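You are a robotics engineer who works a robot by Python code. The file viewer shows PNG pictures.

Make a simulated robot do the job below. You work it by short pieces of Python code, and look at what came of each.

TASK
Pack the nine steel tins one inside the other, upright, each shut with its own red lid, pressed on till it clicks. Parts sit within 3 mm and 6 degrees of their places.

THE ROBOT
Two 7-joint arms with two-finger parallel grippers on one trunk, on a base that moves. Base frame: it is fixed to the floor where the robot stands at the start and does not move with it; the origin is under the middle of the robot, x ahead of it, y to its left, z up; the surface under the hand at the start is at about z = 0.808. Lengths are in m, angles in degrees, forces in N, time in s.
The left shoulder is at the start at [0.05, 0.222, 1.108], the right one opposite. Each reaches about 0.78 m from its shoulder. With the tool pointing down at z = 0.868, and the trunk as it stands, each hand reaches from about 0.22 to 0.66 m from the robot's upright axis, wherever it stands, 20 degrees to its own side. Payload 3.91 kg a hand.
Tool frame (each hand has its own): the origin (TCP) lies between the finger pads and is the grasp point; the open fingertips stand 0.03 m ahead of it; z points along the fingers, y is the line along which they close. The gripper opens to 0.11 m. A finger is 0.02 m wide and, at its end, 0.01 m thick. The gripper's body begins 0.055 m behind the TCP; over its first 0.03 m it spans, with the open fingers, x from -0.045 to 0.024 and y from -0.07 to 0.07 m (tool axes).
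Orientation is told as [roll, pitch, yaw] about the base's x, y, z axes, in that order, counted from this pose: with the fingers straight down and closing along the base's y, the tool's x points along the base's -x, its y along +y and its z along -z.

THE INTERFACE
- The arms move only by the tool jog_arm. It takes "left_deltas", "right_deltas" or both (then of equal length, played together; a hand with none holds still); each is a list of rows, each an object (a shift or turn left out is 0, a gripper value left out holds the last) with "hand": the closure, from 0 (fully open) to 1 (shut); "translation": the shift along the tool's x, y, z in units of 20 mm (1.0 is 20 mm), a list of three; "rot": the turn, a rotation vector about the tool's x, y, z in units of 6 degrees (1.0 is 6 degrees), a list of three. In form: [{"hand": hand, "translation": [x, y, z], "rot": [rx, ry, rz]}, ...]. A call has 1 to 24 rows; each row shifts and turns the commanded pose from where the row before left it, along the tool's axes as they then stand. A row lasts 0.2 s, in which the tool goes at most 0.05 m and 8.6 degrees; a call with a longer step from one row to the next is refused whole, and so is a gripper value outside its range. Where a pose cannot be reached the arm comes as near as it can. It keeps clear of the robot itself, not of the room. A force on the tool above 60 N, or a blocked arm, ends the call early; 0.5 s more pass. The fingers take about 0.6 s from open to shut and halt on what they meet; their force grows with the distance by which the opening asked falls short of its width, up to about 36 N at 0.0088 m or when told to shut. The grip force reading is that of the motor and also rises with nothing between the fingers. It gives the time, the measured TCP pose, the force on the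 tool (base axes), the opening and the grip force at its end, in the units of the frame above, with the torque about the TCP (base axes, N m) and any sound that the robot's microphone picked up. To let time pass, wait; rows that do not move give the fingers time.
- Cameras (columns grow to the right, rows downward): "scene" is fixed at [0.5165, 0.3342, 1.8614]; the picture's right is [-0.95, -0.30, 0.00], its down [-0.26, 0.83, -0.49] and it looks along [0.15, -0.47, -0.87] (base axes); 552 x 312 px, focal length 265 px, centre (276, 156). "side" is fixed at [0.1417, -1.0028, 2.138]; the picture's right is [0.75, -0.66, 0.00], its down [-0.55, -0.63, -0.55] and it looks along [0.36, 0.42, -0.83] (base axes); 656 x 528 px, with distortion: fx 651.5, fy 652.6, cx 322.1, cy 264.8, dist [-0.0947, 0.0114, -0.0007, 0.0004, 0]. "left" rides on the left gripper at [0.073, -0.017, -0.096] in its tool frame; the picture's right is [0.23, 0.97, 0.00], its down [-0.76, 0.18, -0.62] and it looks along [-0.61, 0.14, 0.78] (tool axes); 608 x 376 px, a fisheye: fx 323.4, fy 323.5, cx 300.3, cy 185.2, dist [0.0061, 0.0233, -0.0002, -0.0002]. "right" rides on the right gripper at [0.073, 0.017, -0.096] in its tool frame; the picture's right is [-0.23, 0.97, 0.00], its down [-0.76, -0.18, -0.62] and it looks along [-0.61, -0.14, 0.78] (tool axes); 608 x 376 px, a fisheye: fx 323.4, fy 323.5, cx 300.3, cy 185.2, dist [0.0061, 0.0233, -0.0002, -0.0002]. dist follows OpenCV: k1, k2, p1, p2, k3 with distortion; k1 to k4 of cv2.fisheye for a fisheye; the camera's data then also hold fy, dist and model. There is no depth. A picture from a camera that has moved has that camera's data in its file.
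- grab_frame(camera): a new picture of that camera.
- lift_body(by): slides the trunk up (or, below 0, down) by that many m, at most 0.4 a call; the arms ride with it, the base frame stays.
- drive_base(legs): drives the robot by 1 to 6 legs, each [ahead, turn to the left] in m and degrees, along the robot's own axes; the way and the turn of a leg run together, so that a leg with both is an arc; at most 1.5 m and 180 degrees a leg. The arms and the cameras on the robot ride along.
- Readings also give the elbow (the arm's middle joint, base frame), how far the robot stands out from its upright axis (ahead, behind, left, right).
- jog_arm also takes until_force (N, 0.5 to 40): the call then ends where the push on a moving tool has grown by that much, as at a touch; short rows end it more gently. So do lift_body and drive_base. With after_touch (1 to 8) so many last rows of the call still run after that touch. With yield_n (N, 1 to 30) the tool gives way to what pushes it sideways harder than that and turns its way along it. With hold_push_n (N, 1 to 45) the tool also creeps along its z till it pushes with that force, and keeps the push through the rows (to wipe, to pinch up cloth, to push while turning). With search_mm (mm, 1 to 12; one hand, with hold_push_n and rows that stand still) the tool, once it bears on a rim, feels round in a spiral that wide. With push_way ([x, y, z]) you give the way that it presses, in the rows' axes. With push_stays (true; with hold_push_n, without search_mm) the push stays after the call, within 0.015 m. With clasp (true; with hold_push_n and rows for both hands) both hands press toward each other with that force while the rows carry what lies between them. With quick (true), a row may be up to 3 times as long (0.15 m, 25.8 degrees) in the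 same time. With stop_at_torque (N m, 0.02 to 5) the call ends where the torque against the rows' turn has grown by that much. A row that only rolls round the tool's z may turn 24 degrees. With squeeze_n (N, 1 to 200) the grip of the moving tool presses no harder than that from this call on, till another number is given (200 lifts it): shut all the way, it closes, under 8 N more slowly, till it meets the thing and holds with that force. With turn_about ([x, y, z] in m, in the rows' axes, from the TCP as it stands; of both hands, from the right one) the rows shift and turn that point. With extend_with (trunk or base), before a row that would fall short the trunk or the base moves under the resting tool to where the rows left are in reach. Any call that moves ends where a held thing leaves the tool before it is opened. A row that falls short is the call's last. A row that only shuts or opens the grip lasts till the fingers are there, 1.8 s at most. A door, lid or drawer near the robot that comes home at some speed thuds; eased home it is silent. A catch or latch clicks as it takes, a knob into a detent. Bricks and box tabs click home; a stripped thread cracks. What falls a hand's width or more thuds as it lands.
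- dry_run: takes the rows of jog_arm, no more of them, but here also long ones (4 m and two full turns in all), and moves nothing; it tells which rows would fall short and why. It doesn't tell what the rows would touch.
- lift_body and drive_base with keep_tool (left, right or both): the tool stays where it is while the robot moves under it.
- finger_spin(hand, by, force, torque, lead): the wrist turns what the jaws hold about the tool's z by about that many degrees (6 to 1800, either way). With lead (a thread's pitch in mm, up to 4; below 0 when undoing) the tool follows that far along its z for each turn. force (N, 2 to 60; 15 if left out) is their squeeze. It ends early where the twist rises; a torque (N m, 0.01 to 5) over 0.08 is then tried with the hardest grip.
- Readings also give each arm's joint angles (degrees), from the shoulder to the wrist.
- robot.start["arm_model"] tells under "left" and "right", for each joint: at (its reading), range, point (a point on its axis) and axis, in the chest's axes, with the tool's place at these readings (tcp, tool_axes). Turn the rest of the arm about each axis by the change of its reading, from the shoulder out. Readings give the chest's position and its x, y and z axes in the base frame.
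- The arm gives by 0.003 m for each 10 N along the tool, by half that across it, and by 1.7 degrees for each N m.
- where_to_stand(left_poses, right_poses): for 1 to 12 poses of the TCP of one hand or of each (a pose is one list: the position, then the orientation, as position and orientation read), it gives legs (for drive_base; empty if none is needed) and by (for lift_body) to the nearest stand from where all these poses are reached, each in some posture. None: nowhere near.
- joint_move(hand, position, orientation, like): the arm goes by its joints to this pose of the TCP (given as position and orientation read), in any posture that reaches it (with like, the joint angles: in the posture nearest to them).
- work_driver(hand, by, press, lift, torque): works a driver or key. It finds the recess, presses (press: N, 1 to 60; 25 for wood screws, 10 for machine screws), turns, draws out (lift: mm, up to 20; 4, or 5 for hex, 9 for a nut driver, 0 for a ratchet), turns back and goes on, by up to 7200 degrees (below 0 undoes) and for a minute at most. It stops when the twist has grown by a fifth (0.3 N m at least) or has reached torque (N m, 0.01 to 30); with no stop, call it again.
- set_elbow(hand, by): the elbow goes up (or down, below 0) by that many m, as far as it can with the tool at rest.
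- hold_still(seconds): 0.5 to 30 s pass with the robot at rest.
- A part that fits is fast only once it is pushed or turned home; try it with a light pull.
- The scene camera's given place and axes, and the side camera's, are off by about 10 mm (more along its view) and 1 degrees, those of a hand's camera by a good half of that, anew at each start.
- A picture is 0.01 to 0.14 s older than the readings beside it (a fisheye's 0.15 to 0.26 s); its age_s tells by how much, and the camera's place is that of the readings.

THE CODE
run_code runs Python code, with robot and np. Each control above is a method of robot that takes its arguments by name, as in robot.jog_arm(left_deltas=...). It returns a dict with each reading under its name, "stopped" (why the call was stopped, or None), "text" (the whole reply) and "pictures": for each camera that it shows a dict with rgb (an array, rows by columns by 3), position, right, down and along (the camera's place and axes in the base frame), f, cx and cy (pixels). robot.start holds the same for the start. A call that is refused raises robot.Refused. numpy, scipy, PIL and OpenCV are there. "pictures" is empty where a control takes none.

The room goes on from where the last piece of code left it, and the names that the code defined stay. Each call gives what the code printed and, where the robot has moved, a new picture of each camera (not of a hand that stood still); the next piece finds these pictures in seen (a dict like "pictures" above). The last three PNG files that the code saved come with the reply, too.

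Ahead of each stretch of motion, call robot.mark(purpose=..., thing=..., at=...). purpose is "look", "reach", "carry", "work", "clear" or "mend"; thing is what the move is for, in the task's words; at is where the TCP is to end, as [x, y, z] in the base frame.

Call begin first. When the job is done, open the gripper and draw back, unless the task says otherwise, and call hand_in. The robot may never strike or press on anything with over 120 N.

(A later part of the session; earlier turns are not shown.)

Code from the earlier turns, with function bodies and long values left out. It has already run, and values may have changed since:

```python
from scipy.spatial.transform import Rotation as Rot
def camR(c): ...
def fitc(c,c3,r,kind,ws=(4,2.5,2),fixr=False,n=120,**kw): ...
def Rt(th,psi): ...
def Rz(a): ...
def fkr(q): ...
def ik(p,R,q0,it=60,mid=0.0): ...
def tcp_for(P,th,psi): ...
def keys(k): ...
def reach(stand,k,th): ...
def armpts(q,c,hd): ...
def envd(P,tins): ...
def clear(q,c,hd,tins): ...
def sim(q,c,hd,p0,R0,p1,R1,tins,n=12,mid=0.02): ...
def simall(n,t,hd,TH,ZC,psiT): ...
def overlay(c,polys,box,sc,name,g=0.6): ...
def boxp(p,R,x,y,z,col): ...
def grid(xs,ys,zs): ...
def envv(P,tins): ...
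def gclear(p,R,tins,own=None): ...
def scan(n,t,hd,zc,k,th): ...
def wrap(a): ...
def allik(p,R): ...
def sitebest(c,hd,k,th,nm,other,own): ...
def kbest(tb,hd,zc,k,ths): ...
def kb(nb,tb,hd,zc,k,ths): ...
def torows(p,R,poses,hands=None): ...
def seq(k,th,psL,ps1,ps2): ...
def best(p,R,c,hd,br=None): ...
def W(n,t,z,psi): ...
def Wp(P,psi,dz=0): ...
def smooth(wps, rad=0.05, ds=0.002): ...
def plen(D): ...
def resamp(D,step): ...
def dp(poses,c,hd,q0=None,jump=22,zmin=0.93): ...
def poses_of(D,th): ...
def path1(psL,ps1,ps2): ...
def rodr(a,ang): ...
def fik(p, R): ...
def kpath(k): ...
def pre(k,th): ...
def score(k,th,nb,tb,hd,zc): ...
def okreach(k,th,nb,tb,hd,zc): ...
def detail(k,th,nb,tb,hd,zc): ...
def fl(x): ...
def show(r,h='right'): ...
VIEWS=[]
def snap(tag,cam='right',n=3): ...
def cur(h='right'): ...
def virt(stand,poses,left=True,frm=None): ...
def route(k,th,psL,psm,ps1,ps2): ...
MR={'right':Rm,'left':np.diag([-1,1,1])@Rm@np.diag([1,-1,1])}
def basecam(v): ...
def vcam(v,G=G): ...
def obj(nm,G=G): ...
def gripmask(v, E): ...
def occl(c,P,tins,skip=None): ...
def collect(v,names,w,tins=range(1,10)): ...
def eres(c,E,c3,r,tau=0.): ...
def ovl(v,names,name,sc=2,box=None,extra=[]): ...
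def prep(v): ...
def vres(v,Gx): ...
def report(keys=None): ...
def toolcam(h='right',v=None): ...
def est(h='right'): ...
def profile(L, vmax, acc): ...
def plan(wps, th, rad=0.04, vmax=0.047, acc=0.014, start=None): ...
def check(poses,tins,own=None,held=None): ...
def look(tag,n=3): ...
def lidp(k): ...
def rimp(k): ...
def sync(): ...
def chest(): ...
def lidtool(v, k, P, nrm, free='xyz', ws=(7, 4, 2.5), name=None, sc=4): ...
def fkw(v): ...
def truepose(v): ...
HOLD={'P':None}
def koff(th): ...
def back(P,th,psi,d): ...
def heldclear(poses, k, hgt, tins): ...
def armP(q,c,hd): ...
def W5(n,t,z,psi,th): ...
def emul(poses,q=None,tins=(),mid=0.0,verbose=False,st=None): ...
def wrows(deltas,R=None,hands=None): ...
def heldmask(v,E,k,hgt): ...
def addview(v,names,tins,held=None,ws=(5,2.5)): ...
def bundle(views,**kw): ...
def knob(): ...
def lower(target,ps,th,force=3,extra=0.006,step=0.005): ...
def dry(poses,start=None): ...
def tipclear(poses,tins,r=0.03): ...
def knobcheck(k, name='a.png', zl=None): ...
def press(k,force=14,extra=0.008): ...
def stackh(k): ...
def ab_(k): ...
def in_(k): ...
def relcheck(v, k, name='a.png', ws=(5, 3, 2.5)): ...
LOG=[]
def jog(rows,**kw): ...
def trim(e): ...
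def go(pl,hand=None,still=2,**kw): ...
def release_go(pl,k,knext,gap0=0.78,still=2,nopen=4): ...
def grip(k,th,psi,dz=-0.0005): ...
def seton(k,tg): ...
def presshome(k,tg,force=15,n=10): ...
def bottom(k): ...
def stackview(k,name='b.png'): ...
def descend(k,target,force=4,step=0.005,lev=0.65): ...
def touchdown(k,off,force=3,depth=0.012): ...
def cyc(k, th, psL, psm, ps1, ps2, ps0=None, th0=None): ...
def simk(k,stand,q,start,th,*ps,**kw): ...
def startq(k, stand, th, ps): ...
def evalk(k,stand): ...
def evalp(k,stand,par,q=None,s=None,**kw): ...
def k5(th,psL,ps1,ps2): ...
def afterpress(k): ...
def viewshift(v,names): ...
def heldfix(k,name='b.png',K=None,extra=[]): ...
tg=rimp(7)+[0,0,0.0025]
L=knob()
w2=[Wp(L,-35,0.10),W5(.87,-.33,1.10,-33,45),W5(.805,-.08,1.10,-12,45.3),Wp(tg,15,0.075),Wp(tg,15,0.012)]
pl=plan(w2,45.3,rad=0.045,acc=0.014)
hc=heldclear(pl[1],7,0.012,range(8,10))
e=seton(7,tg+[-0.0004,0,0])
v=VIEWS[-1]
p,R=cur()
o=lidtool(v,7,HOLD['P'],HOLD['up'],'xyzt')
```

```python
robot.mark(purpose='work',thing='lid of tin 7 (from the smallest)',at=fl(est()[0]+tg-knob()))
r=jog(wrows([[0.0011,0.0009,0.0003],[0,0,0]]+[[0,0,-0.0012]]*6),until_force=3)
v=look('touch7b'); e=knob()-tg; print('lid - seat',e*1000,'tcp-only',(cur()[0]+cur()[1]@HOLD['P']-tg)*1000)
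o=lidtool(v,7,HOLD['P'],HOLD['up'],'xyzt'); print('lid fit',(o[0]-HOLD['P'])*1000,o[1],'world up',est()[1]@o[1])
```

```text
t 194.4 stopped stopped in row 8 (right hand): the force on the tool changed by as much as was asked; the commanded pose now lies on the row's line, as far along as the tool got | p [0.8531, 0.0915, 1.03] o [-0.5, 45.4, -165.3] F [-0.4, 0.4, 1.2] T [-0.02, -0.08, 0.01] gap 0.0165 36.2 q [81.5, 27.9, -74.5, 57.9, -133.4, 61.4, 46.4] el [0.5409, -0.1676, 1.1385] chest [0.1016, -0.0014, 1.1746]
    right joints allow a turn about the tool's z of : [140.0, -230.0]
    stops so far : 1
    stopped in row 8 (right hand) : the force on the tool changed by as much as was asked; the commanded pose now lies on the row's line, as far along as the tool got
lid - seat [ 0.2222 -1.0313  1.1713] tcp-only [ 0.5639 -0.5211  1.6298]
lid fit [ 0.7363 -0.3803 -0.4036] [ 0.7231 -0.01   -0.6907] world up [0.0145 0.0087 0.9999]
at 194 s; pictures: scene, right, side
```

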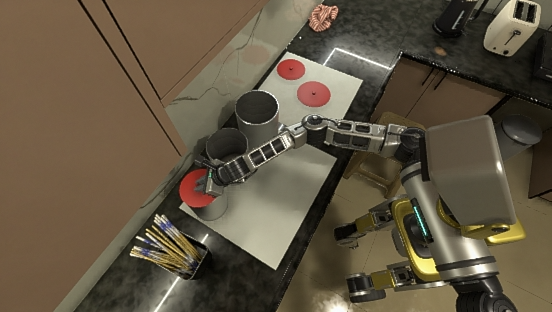

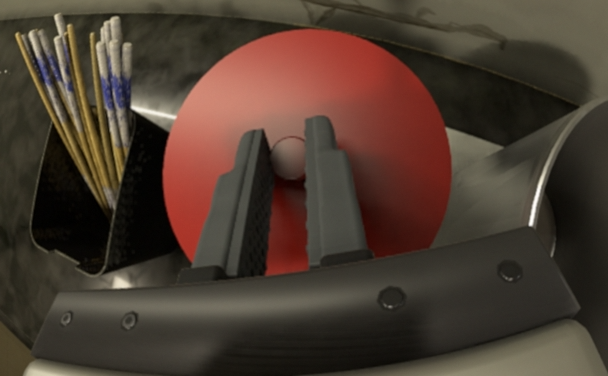

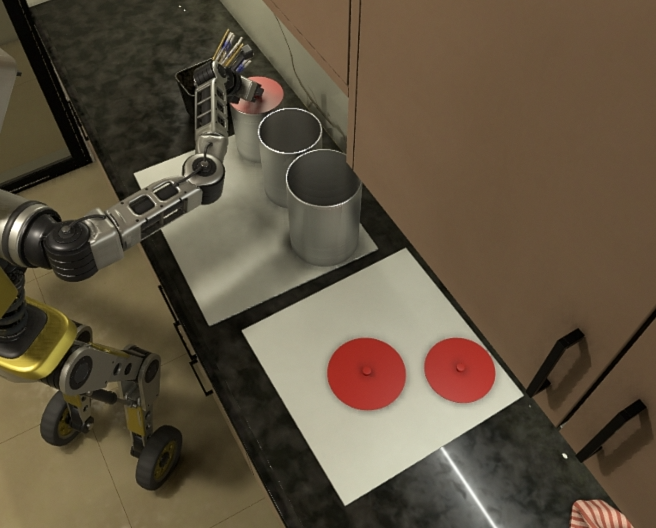

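```python
r=presshome(7,tg,force=15,n=14)
```

```text
t 197.1 stopped stopped in row 11 (right hand): the force on the tool changed by as much as was asked; the commanded pose now lies on the row's line, as far along as the tool got | p [0.8522, 0.0911, 1.0294] o [-0.4, 46.3, -164.9] F [0.6, -0.8, 2.4] T [-0.02, -0.17, 0.02] gap 0.0165 36.3 q [81.2, 28.3, -74.6, 58.8, -134.3, 60.8, 47.0] el [0.5398, -0.1695, 1.1362] chest [0.1012, -0.0027, 1.1743]
    right joints allow a turn about the tool's z of : [140.0, -230.0]
    stops so far : 1
    stopped in row 11 (right hand) : the force on the tool changed by as much as was asked; the commanded pose now lies on the row's line, as far along as the tool got
press: lid - seat [-0.5851 -0.0215  1.2165] heard None
at 197 s; pictures: scene, side
```

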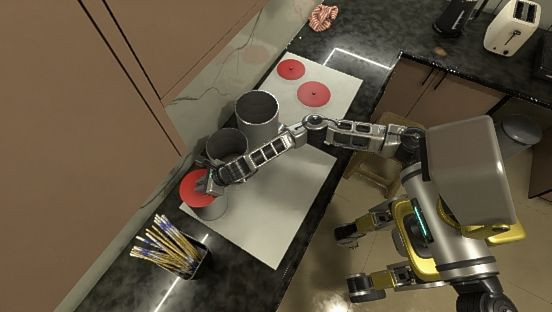

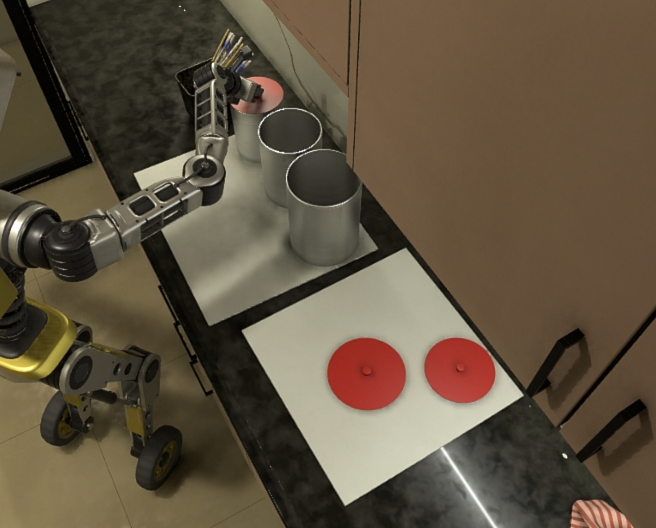

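```python
v=VIEWS[-1]
o=lidtool(v,7,HOLD['P'],HOLD['up'],'xyzt',name='a.png'); p,R=est(); print('lid fit',(o[0]-HOLD['P'])*1000,o[1],'world up',R@o[1],'centre',(p+R@o[0]-tg)*1000)
heldfix(7)
for L_ in LOG:
    if L_['kw'].get('until_force',0)>=8: print(L_['kw'],len(L_['rows']),L_['r']['stopped'][:18] if L_['r']['stopped'] else None,L_['r'].get('heard'),L_['r']['right_position'])
```

```text
lid fit [ 0.6668 -0.318  -0.4554] [ 0.7277 -0.0096 -0.6858] world up [0.0056 0.0068 1.    ] centre [-0.5417  0.3165  2.0145]
side 77 seen - reading [ 1.  -0.9  0. ] seen - tin [ 0.5 -0.9]
scene 84 seen - reading [ 2.5 -0.1  0. ] seen - tin [ 1.9 -0.1]
{'until_force': 15} 10 stopped in row 8 ( snap [0.5623, 0.1552, 0.929]
{'until_force': 15} 10 stopped in row 8 ( snap [0.6258, -0.1114, 0.9529]
{'until_force': 15} 10 stopped in row 8 ( snap [0.5741, -0.2481, 0.9802]
{'until_force': 15} 10 stopped in row 9 ( snap [0.6549, 0.0314, 1.0032]
{'until_force': 8.5} 14 stopped in row 10  None [0.8532, 0.0908, 1.0076]
{'until_force': 15} 14 stopped in row 11  None [0.8522, 0.0911, 1.0294]
at 197 s; pictures: a.png, b.png
```

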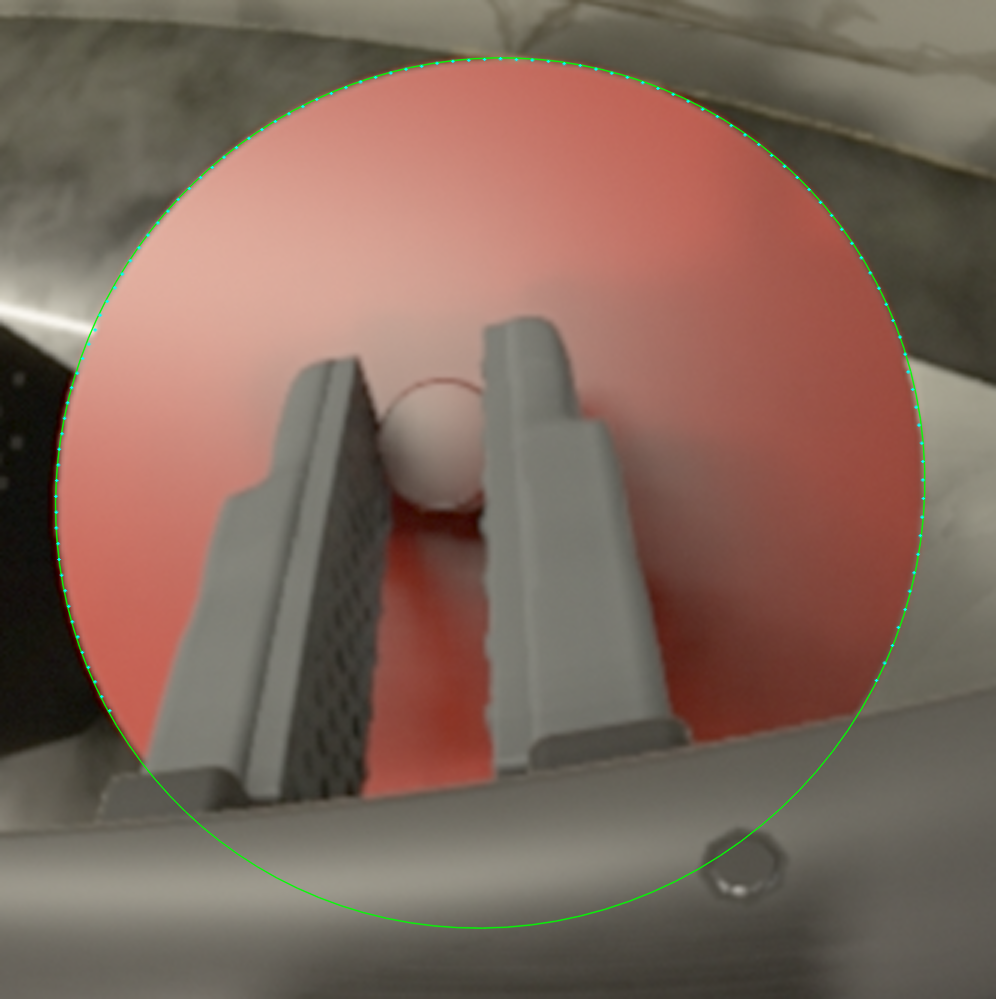

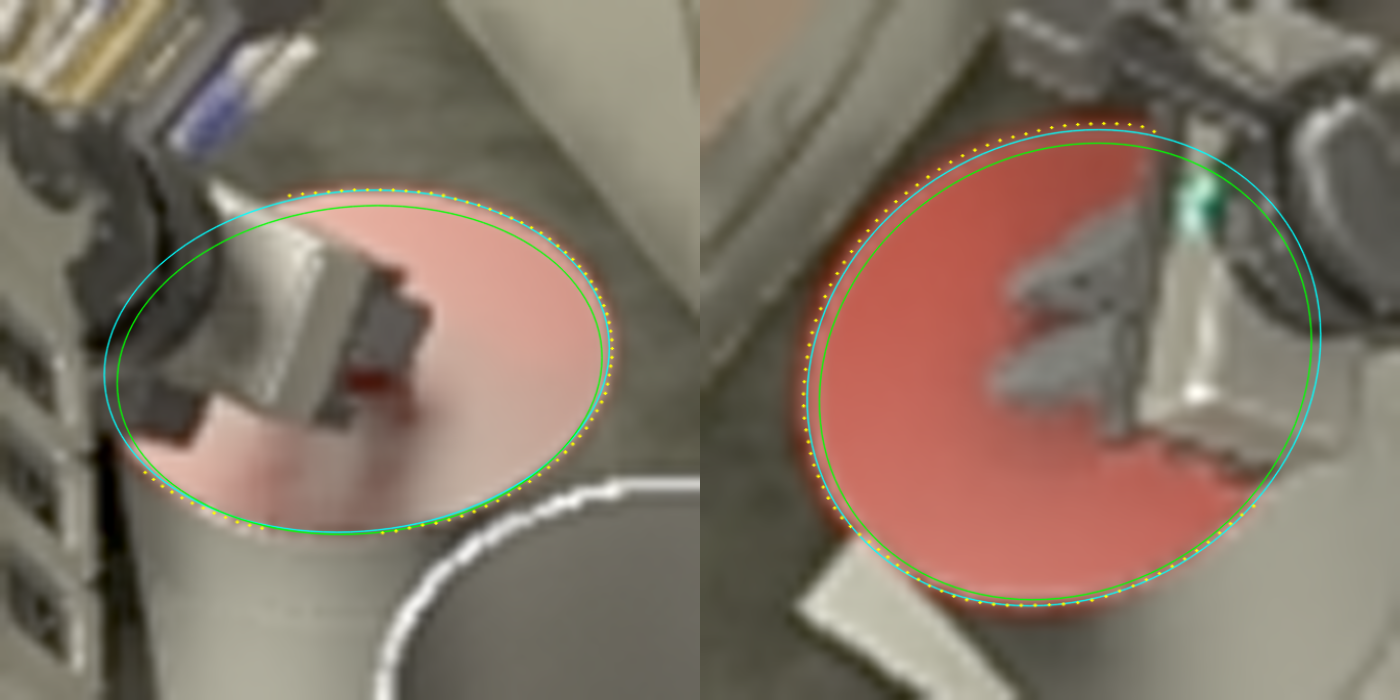

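```python
r=presshome(7,tg,force=24,n=20)
```

```text
t 200.5 stopped stopped in row 14 (right hand): the force on the tool changed by as much as was asked; the commanded pose now lies on the row's line, as far along as the tool got | p [0.852, 0.0912, 1.0276] o [-0.6, 47.4, -164.9] F [-4.0, -1.0, 3.6] T [-0.03, -0.03, 0.0] gap 0.0165 36.3 q [80.5, 28.8, -74.7, 59.9, -135.8, 59.9, 48.3] el [0.5398, -0.1742, 1.1326] chest [0.1009, -0.0029, 1.1742]
    right joints allow a turn about the tool's z of : [140.0, -230.0]
    heard : snap
    stops so far : 1
    stopped in row 14 (right hand) : the force on the tool changed by as much as was asked; the commanded pose now lies on the row's line, as far along as the tool got
press: lid - seat [-0.2177 -0.3531 -0.8319] heard snap
at 200 s; pictures: scene, side
```

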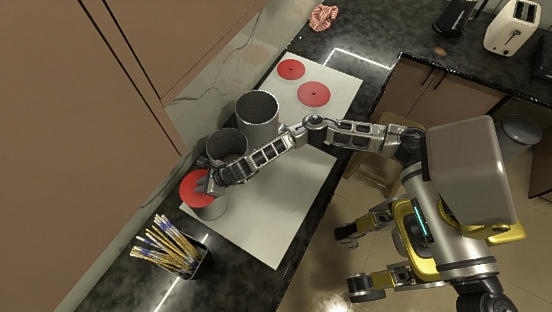

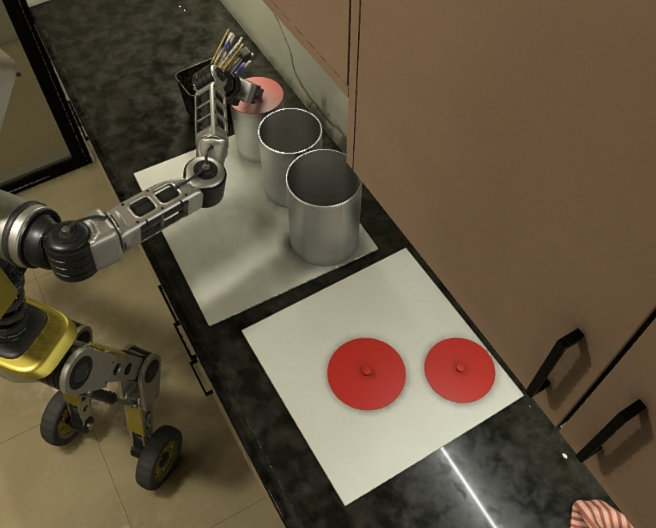

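```python
v=VIEWS[-1]; P0,U0=HOLD['P'].copy(),HOLD['up'].copy()
o=lidtool(v,7,HOLD['P'],HOLD['up'],'xyzt'); u=est()[1].T@[0,0,1.]; print('fit',o,'tilt fit',np.degrees(np.arccos(-o[1][2])),'press',u,np.degrees(np.arccos(-u[2])))
o2=lidtool(v,7,HOLD['P'],u,'xyz'); print('fit with level lid',(o2[0]-P0)*1000,o2[2:])
t_=np.radians(46.6); HOLD['up']=np.array([np.sin(t_),0,-np.cos(t_)]); HOLD['P']=0.5*(P0+o2[0]); th=46.6
K=knob(); print((K-tg)*1000)
ab=ab_(7)+[0,0,0.008]
for ps1,ps2 in ((14,8),(12,0),(10,-5),(15,15)):
    wps=[np.r_[K[:2],ab[2]+0.02,ps1],Wp(ab,ps2,0.02),Wp(ab,ps2)]
    pl=plan(wps,th,acc=0.009,vmax=0.034); P_=[tcp_for(in_(7),th,ps2)]
    print(ps1,ps2,len(pl[1]),check(pl[1][2:],range(8,10),8),heldclear(pl[1],7,stackh(7)+0.009,[9]),heldclear(pl[1][:-2],7,stackh(7)+0.009,[8]),emul(pl[1],None,range(8,10)),dry(pl[1]))
    print('    in',check(P_,[8],8),check(P_,[9],8),emul(pl[1]+P_*3,None,range(8,10)))
```

```text
fit (array([-0.011 ,  0.    ,  0.0298]), array([ 0.7433, -0.0097, -0.6689]), 109, np.float64(0.25078019407434105)) tilt fit 48.01668677251186 press [ 0.7366 -0.0063 -0.6763] 47.44335289678544
fit with level lid [ 0.5847 -0.134  -0.8159] (109, np.float64(0.3568651247260049))
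[-0.3338 -0.3191 -0.3403]
14 8 16 (0.044, 'cabL', 6) (0.035, 9, 15) (0.024, 8, 13) (array([ 102.,   49.,  -66.,   73., -122.,   87.,   35.]), (0.055, 'cabL', 7), (27, 'j6', 12), 49, np.float64(0.0001)) every row is in reach
    in (0.014, 'T8', 0) (0.032, 'T9', 0) (array([  76.,   59.,  -72.,   89., -133.,   64.,   54.]), (0.055, 'cabL', 7), (27, 'j6', 12), 59, np.float64(0.0001))
12 0 16 (0.043, 'cabL', 6) (0.035, 9, 15) (0.024, 8, 13) (array([ 103.,   46.,  -68.,   72., -126.,   91.,   43.]), (0.05, 'cabL', 8), (23, 'j6', 14), 46, np.float64(0.0001)) every row is in reach
    in (0.014, 'T8', 0) (0.043, 'T9', 0) (array([  78.,   56.,  -75.,   88., -137.,   70.,   63.]), (0.05, 'cabL', 8), (23, 'j6', 14), 56, np.float64(0.0001))
10 -5 16 (0.043, 'cabL', 6) (0.035, 9, 15) (0.024, 8, 13) (array([ 104.,   44.,  -70.,   71., -129.,   93.,   47.]), (0.045, 'cabL', 8), (21, 'j6', 14), 44, np.float64(0.0001)) every row is in reach
    in (0.014, 'T8', 0) (0.05, 'T9', 0) (array([  79.,   54.,  -76.,   87., -139.,   74.,   68.]), (0.045, 'cabL', 8), (21, 'j6', 14), 54, np.float64(0.0001))
15 15 16 (0.044, 'cabL', 6) (0.035, 9, 15) (0.024, 8, 13) (array([ 101.,   51.,  -64.,   73., -118.,   84.,   27.]), (0.056, 'cabL', 7), (28, 'j5', 0), 51, np.float64(0.0001)) every row is in reach
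    in (0.014, 'T8', 0) (0.025, 'T9', 0) (array([  74.,   61.,  -70.,   88., -128.,   59.,   44.]), (0.056, 'cabL', 7), (28, 'j5', 0), 61, np.float64(0.0001))
at 200 s; pictures: scene, side
```

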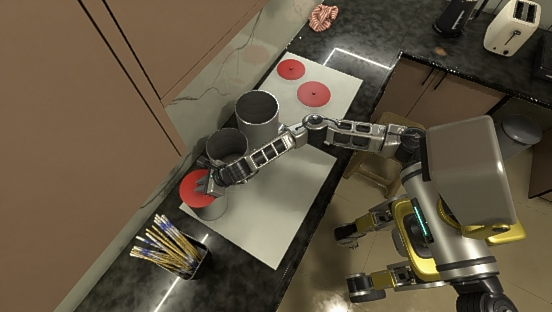

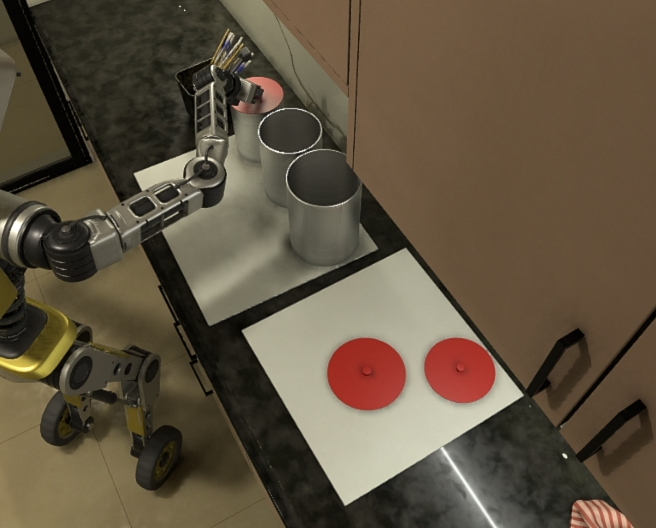

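```python
wps=[np.r_[K[:2],ab[2]+0.02,14],Wp(ab,7,0.02),Wp(ab,7)]
pl=plan(wps,th+0.7,acc=0.008,vmax=0.032); print(len(pl[1]),check(pl[1][2:],range(8,10),8))
robot.mark(purpose='carry',thing='tin 7, shut, into tin 8',at=fl(tcp_for(in_(7),th,7)[0]))
go(pl,still=3)
v=look('abT8'); print('knob-ab',(knob()-ab_(7))*1000,'bottom - rim8',(bottom(7)-rimp(8))*1000)
o=lidtool(v,7,HOLD['P'],HOLD['up'],'xyzt'); print('lid fit',(o[0]-HOLD['P'])*1000,o[1],HOLD['up'],o[2:])
stackview(7)
```

```text
17 (0.043, 'cabL', 6)
t 205.3 stopped None | p [0.8257, -0.0826, 1.2565] o [-0.2, 46.9, -173.0] F [-0.8, -0.1, -11.6] T [-0.01, 0.12, -0.03] gap 0.0166 36.5 q [102.4, 48.3, -66.4, 72.3, -122.7, 86.8, 35.8] el [0.5228, -0.2733, 1.2285] chest [0.1031, -0.0018, 1.1743]
    left_mean force : [0.03, 0.0, -0.29]
    right_mean force : [-0.1, -0.27, -11.12]
    right joints allow a turn about the tool's z of : [150.0, -210.0]
    stops so far : 1
knob-ab [4.5041 1.6394 7.4571] bottom - rim8 [ 5.4734  2.0699 15.46  ]
lid fit [ 0.4477 -0.1773  0.1308] [ 0.7382 -0.0022 -0.6746] [ 0.7266  0.     -0.6871] (109, np.float64(0.4451611867460681))
at 205 s; pictures: scene, right, side, b.png
```

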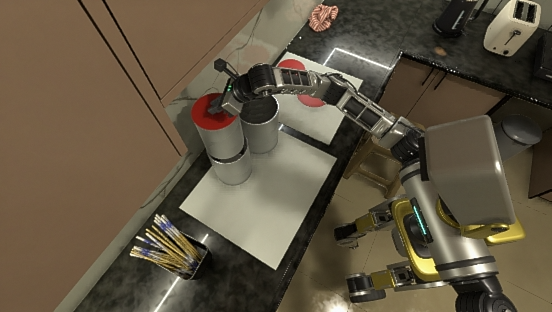

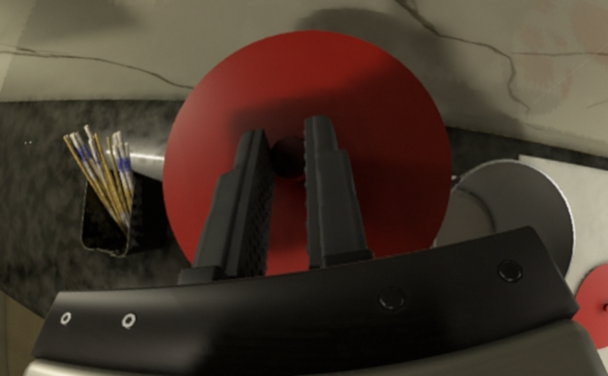

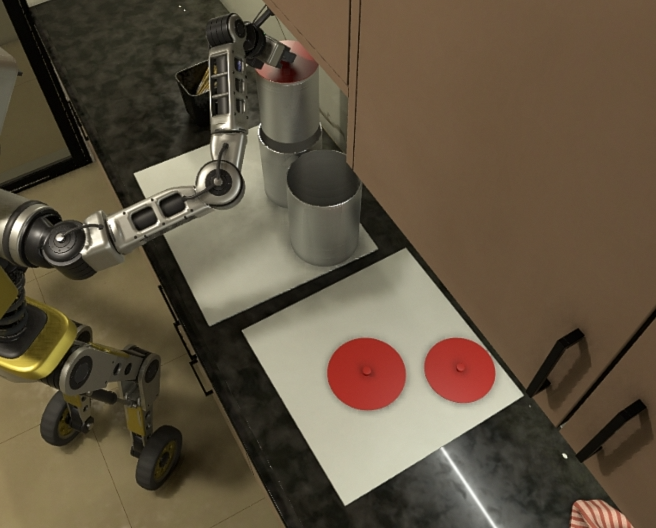

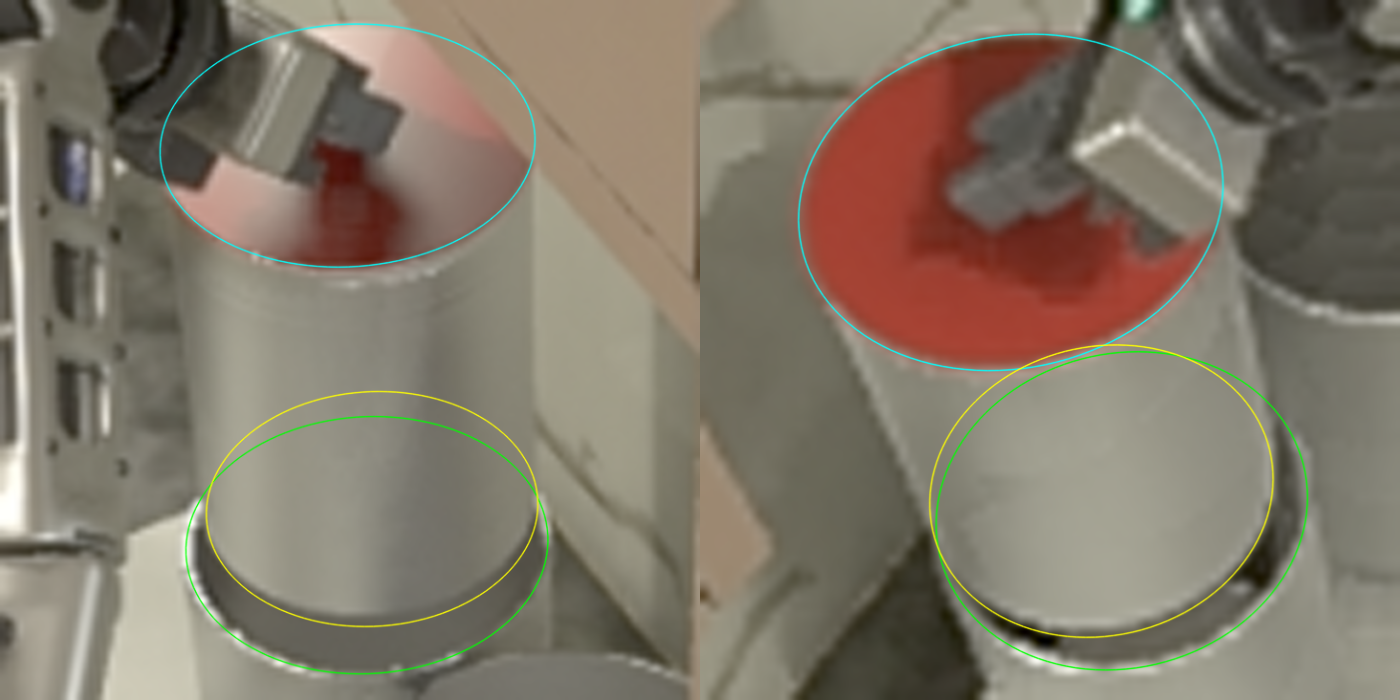

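```python
addview(v,['T9'],range(8,10),held=(7,stackh(7)),ws=(6,3)); print(viewshift(v,list(v['E'])))
r=descend(7,in_(7)+[-0.0008,0,0.007],step=0.008)
v=look('low7'); print('knob - target',(knob()-in_(7))*1000,'bottom-top',(bottom(7)-knob())*1000)
off=relcheck(v,7,'b.png')
```

```text
abT8 {'T9': 32} [ 0.  -0.1 -0.   0.2  0.1 -0.2] 0.09
T9 [ 782.97 -268.13] [0.48 0.42]
{'T9': array([-0.2,  0.1])}
t 214.8 stopped None | p [0.821, -0.084, 1.0388] o [0.4, 46.8, -172.7] F [-0.4, -0.2, -9.7] T [0.0, 0.13, 0.01] gap 0.0166 36.3 q [76.0, 59.0, -71.3, 89.4, -133.8, 66.2, 53.9] el [0.5025, -0.326, 1.1403] chest [0.1032, -0.0018, 1.1743]
    left_mean force : [0.0, 0.06, 0.46]
    right_mean force : [-0.02, -0.5, -11.34]
    right joints allow a turn about the tool's z of : [150.0, -240.0]
    stops so far : 1
knob - target [-0.4967 -0.0998  6.1115] bottom-top [   0.4899   -0.8583 -189.4281]
rim pts 90 rim shift [ 0.4 -0.6  0.1] lid slip [-0.1 -0.   0.1] 103 lid - rim [ -1.    0.5 -13.1]
at 215 s; pictures: scene, right, side, b.png
```

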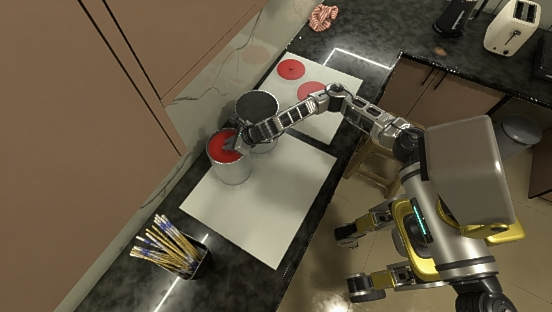

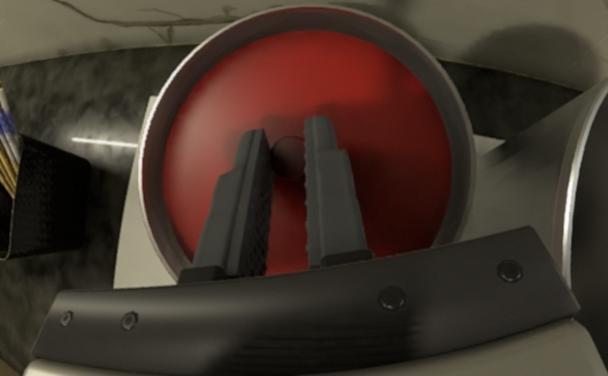

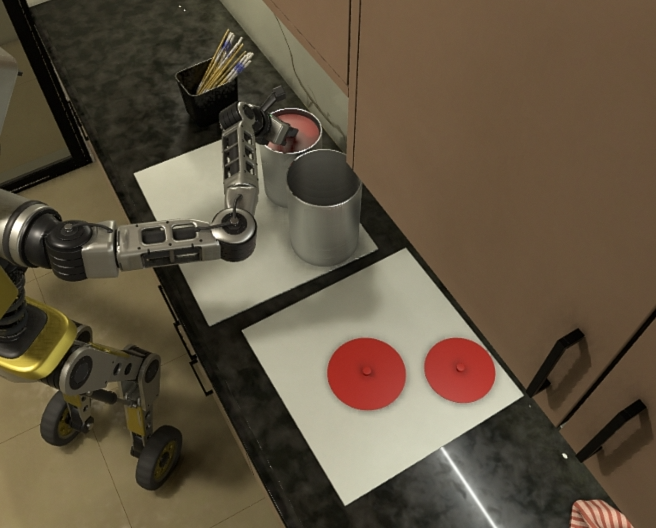

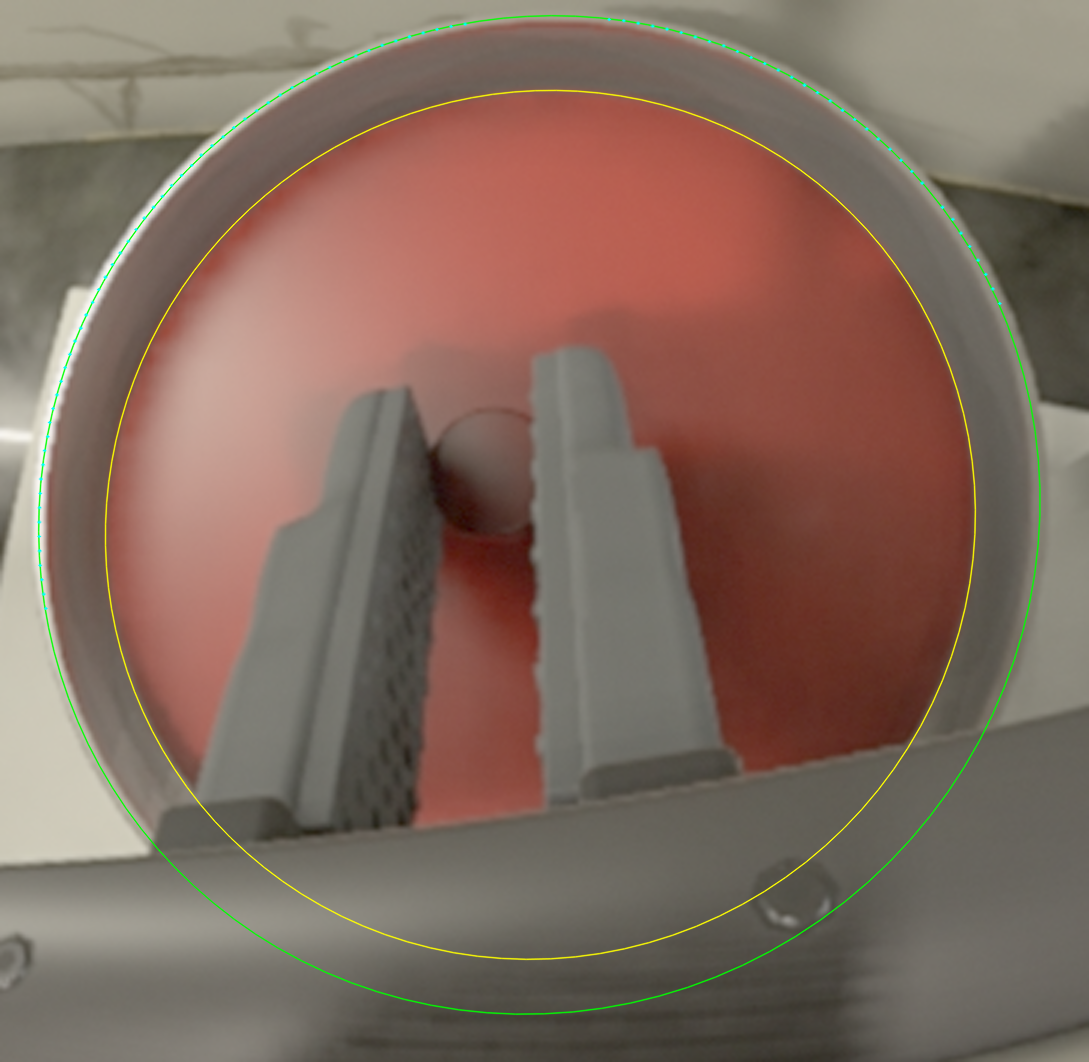

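```python
off2=touchdown(7,off,force=12,depth=0.027)
```

```text
bottom off [-0.5563 -0.3794] shift [0. 0.]
t 217.4 stopped stopped in row 10 (right hand): the force on the tool changed by as much as was asked; the commanded pose now lies on the row's line, as far along as the tool got | p [0.8192, -0.0852, 1.0323] o [0.2, 47.2, -172.9] F [0.8, -1.0, -5.0] T [0.06, -0.04, -0.08] gap 0.0166 36.0 q [74.8, 59.6, -71.3, 90.2, -134.9, 65.3, 55.1] el [0.5002, -0.3271, 1.1367] chest [0.1026, -0.0019, 1.1743]
    right joints allow a turn about the tool's z of : [150.0, -240.0]
    stops so far : 1
    stopped in row 10 (right hand) : the force on the tool changed by as much as was asked; the commanded pose now lies on the row's line, as far along as the tool got
knob - target [-2.1904 -2.0717 -0.3084] bottom-top [   2.0536   -0.1573 -189.4195]
rim pts 66 rim shift [ 1.1 -0.7 -0.8] lid slip [-0.2 -0.1 -0.1] 94 lid - rim [ -3.3  -1.4 -18.6]
at 217 s; pictures: scene, right, side, a.png
```

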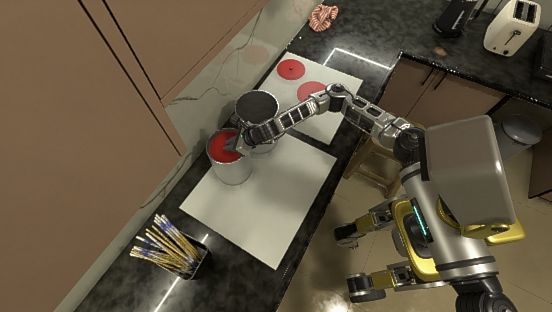

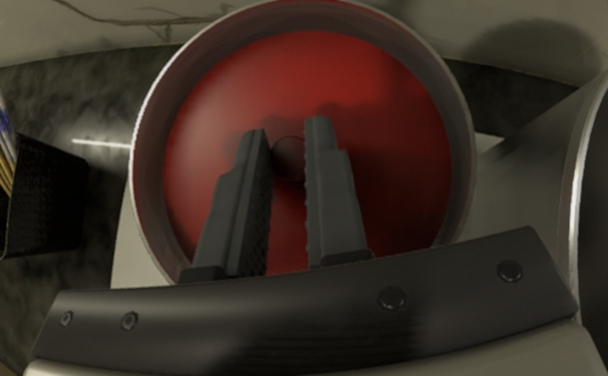

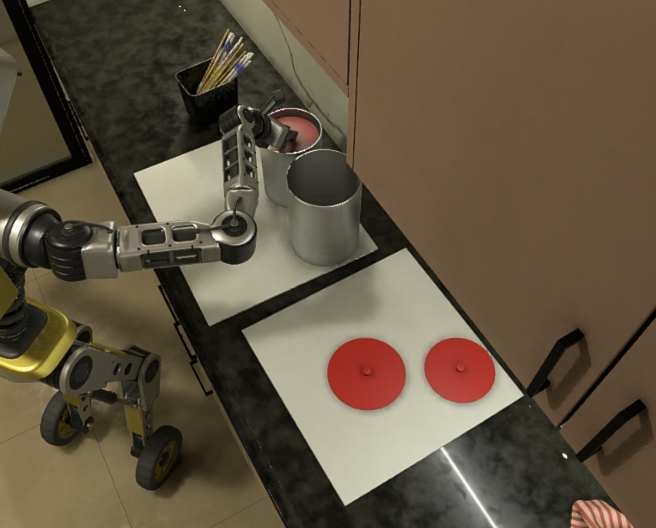

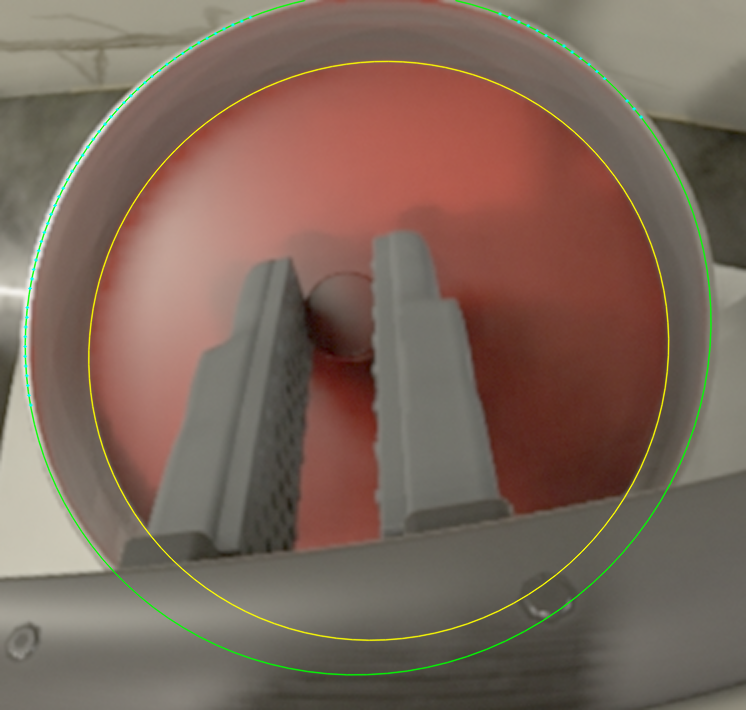

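```python
u1=est()[1].T@[0,0,1.]; print(u1,u)
HOLD['up']=(u1+u)/np.linalg.norm(u1+u)
vl=[x for x in VIEWS if x['tag']=='low7'][-1]; Rl=camR(basecam(vl)).T@MR['right']; upw=Rl@HOLD['up']; print('hung',-upw*stackh(7)*1000)
rv=np.cross(upw,[0,0,1.])*0.9; p,R=est(); K=knob(); poses=[]
for f,dz in ((0,0.004),(0,0.008),(0.5,0.009),(1,0.009)):
    R1=Rot.from_rotvec(rv*f).as_matrix()@R; poses.append((K+np.array([0.0004*f,0,dz])-R1@HOLD['P'],R1))
robot.mark(purpose='mend',thing='tin 7, shut, centred in tin 8',at=fl(p+[0.0027,0.0017,0]))
r=jog(torows(p,R,poses)+[{'translation':[0,0,0]}]*2,until_force=15)
v=look('low7b'); print('knob - target',(knob()-in_(7))*1000,'bottom-top',(bottom(7)-knob())*1000)
off=relcheck(v,7,'b.png')
```

```text
[ 0.7339  0.0021 -0.6793] [ 0.7366 -0.0063 -0.6763]
hung [  -1.8448   -1.5453 -189.4154]
t 218.8 stopped None | p [0.8211, -0.0829, 1.0389] o [-0.1, 47.3, -173.5] F [0.1, -0.7, -10.8] T [-0.02, 0.15, 0.02] gap 0.0166 35.9 q [75.4, 59.2, -70.9, 90.0, -134.8, 66.1, 55.1] el [0.5018, -0.327, 1.1394] chest [0.1033, -0.0018, 1.1743]
    left_mean force : [0.01, -0.02, 0.01]
    right_mean force : [0.19, -0.18, -11.41]
    right joints allow a turn about the tool's z of : [150.0, -240.0]
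    stops so far : 1
knob - target [-0.5938  0.7819  5.9567] bottom-top [  -0.0121   -0.3081 -189.4305]
rim pts 87 rim shift [ 0.5  0.4 -1.2] lid slip [ 0.4 -0.1  0.4] 107 lid - rim [ -1.1   0.4 -12. ]
at 219 s; pictures: scene, right, side, b.png
```

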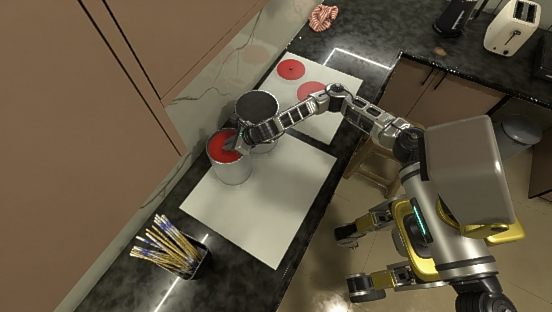

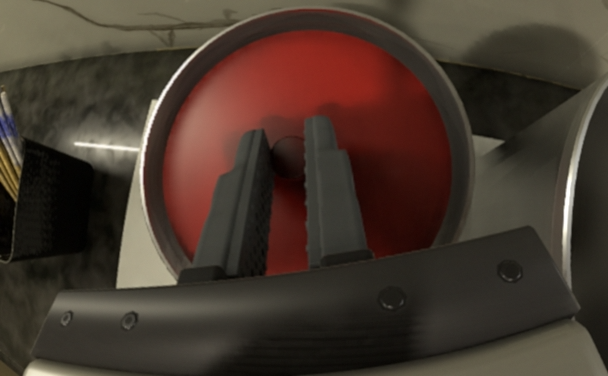

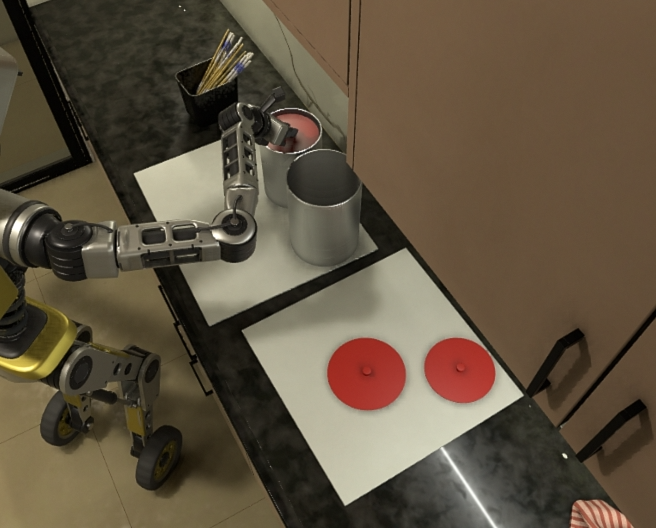

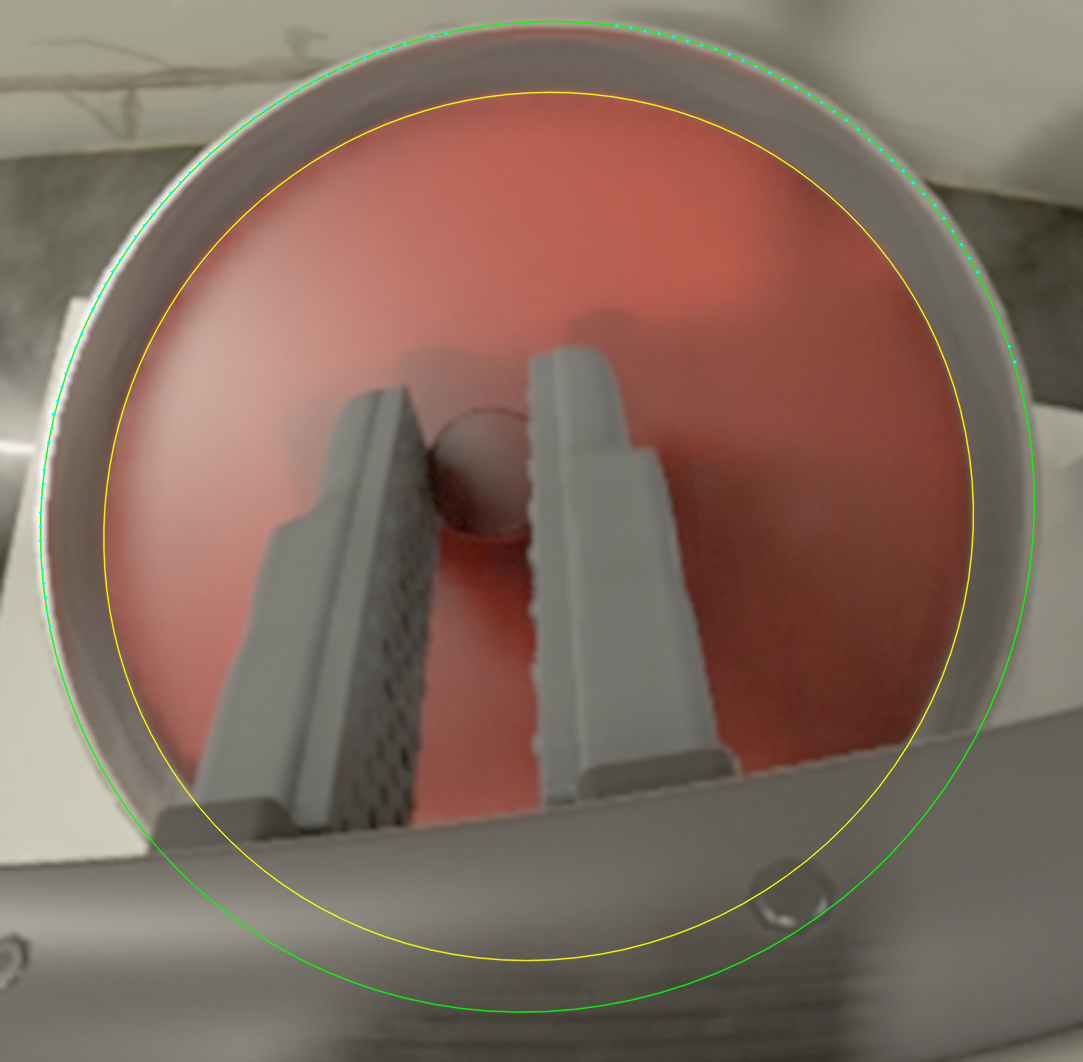

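```python
robot.mark(purpose='carry',thing='tin 7, shut, into tin 8',at=fl(est()[0]+[0.0005,0,-0.006]))
r=jog(wrows([[0.0006,0,-0.001]]+[[0,0,-0.0015]]*16),until_force=12); v=look('in7b'); print('knob - target',(knob()-in_(7))*1000,'bottom-top',(bottom(7)-knob())*1000); off2=relcheck(v,7)
```

```text
t 221.5 stopped stopped in row 11 (right hand): the force on the tool changed by as much as was asked; the commanded pose now lies on the row's line, as far along as the tool got | p [0.8204, -0.0831, 1.0317] o [-0.1, 47.9, -173.2] F [0.7, 1.0, -5.1] T [-0.02, 0.0, 0.03] gap 0.0166 35.9 q [74.3, 59.3, -70.9, 90.0, -136.0, 64.8, 55.6] el [0.5011, -0.3249, 1.1344] chest [0.1027, -0.0016, 1.1743]
    right joints allow a turn about the tool's z of : [150.0, -240.0]
    stops so far : 1
    stopped in row 11 (right hand) : the force on the tool changed by as much as was asked; the commanded pose now lies on the row's line, as far along as the tool got
knob - target [-0.1448  0.4769 -0.0245] bottom-top [   2.007    -0.0753 -189.4201]
rim pts 70 rim shift [ 0.2  0.3 -0.5] lid slip [-0.3 -0.1 -0.2] 88 lid - rim [ -0.3   0.1 -18.6]
at 222 s; pictures: scene, right, side, a.png
```

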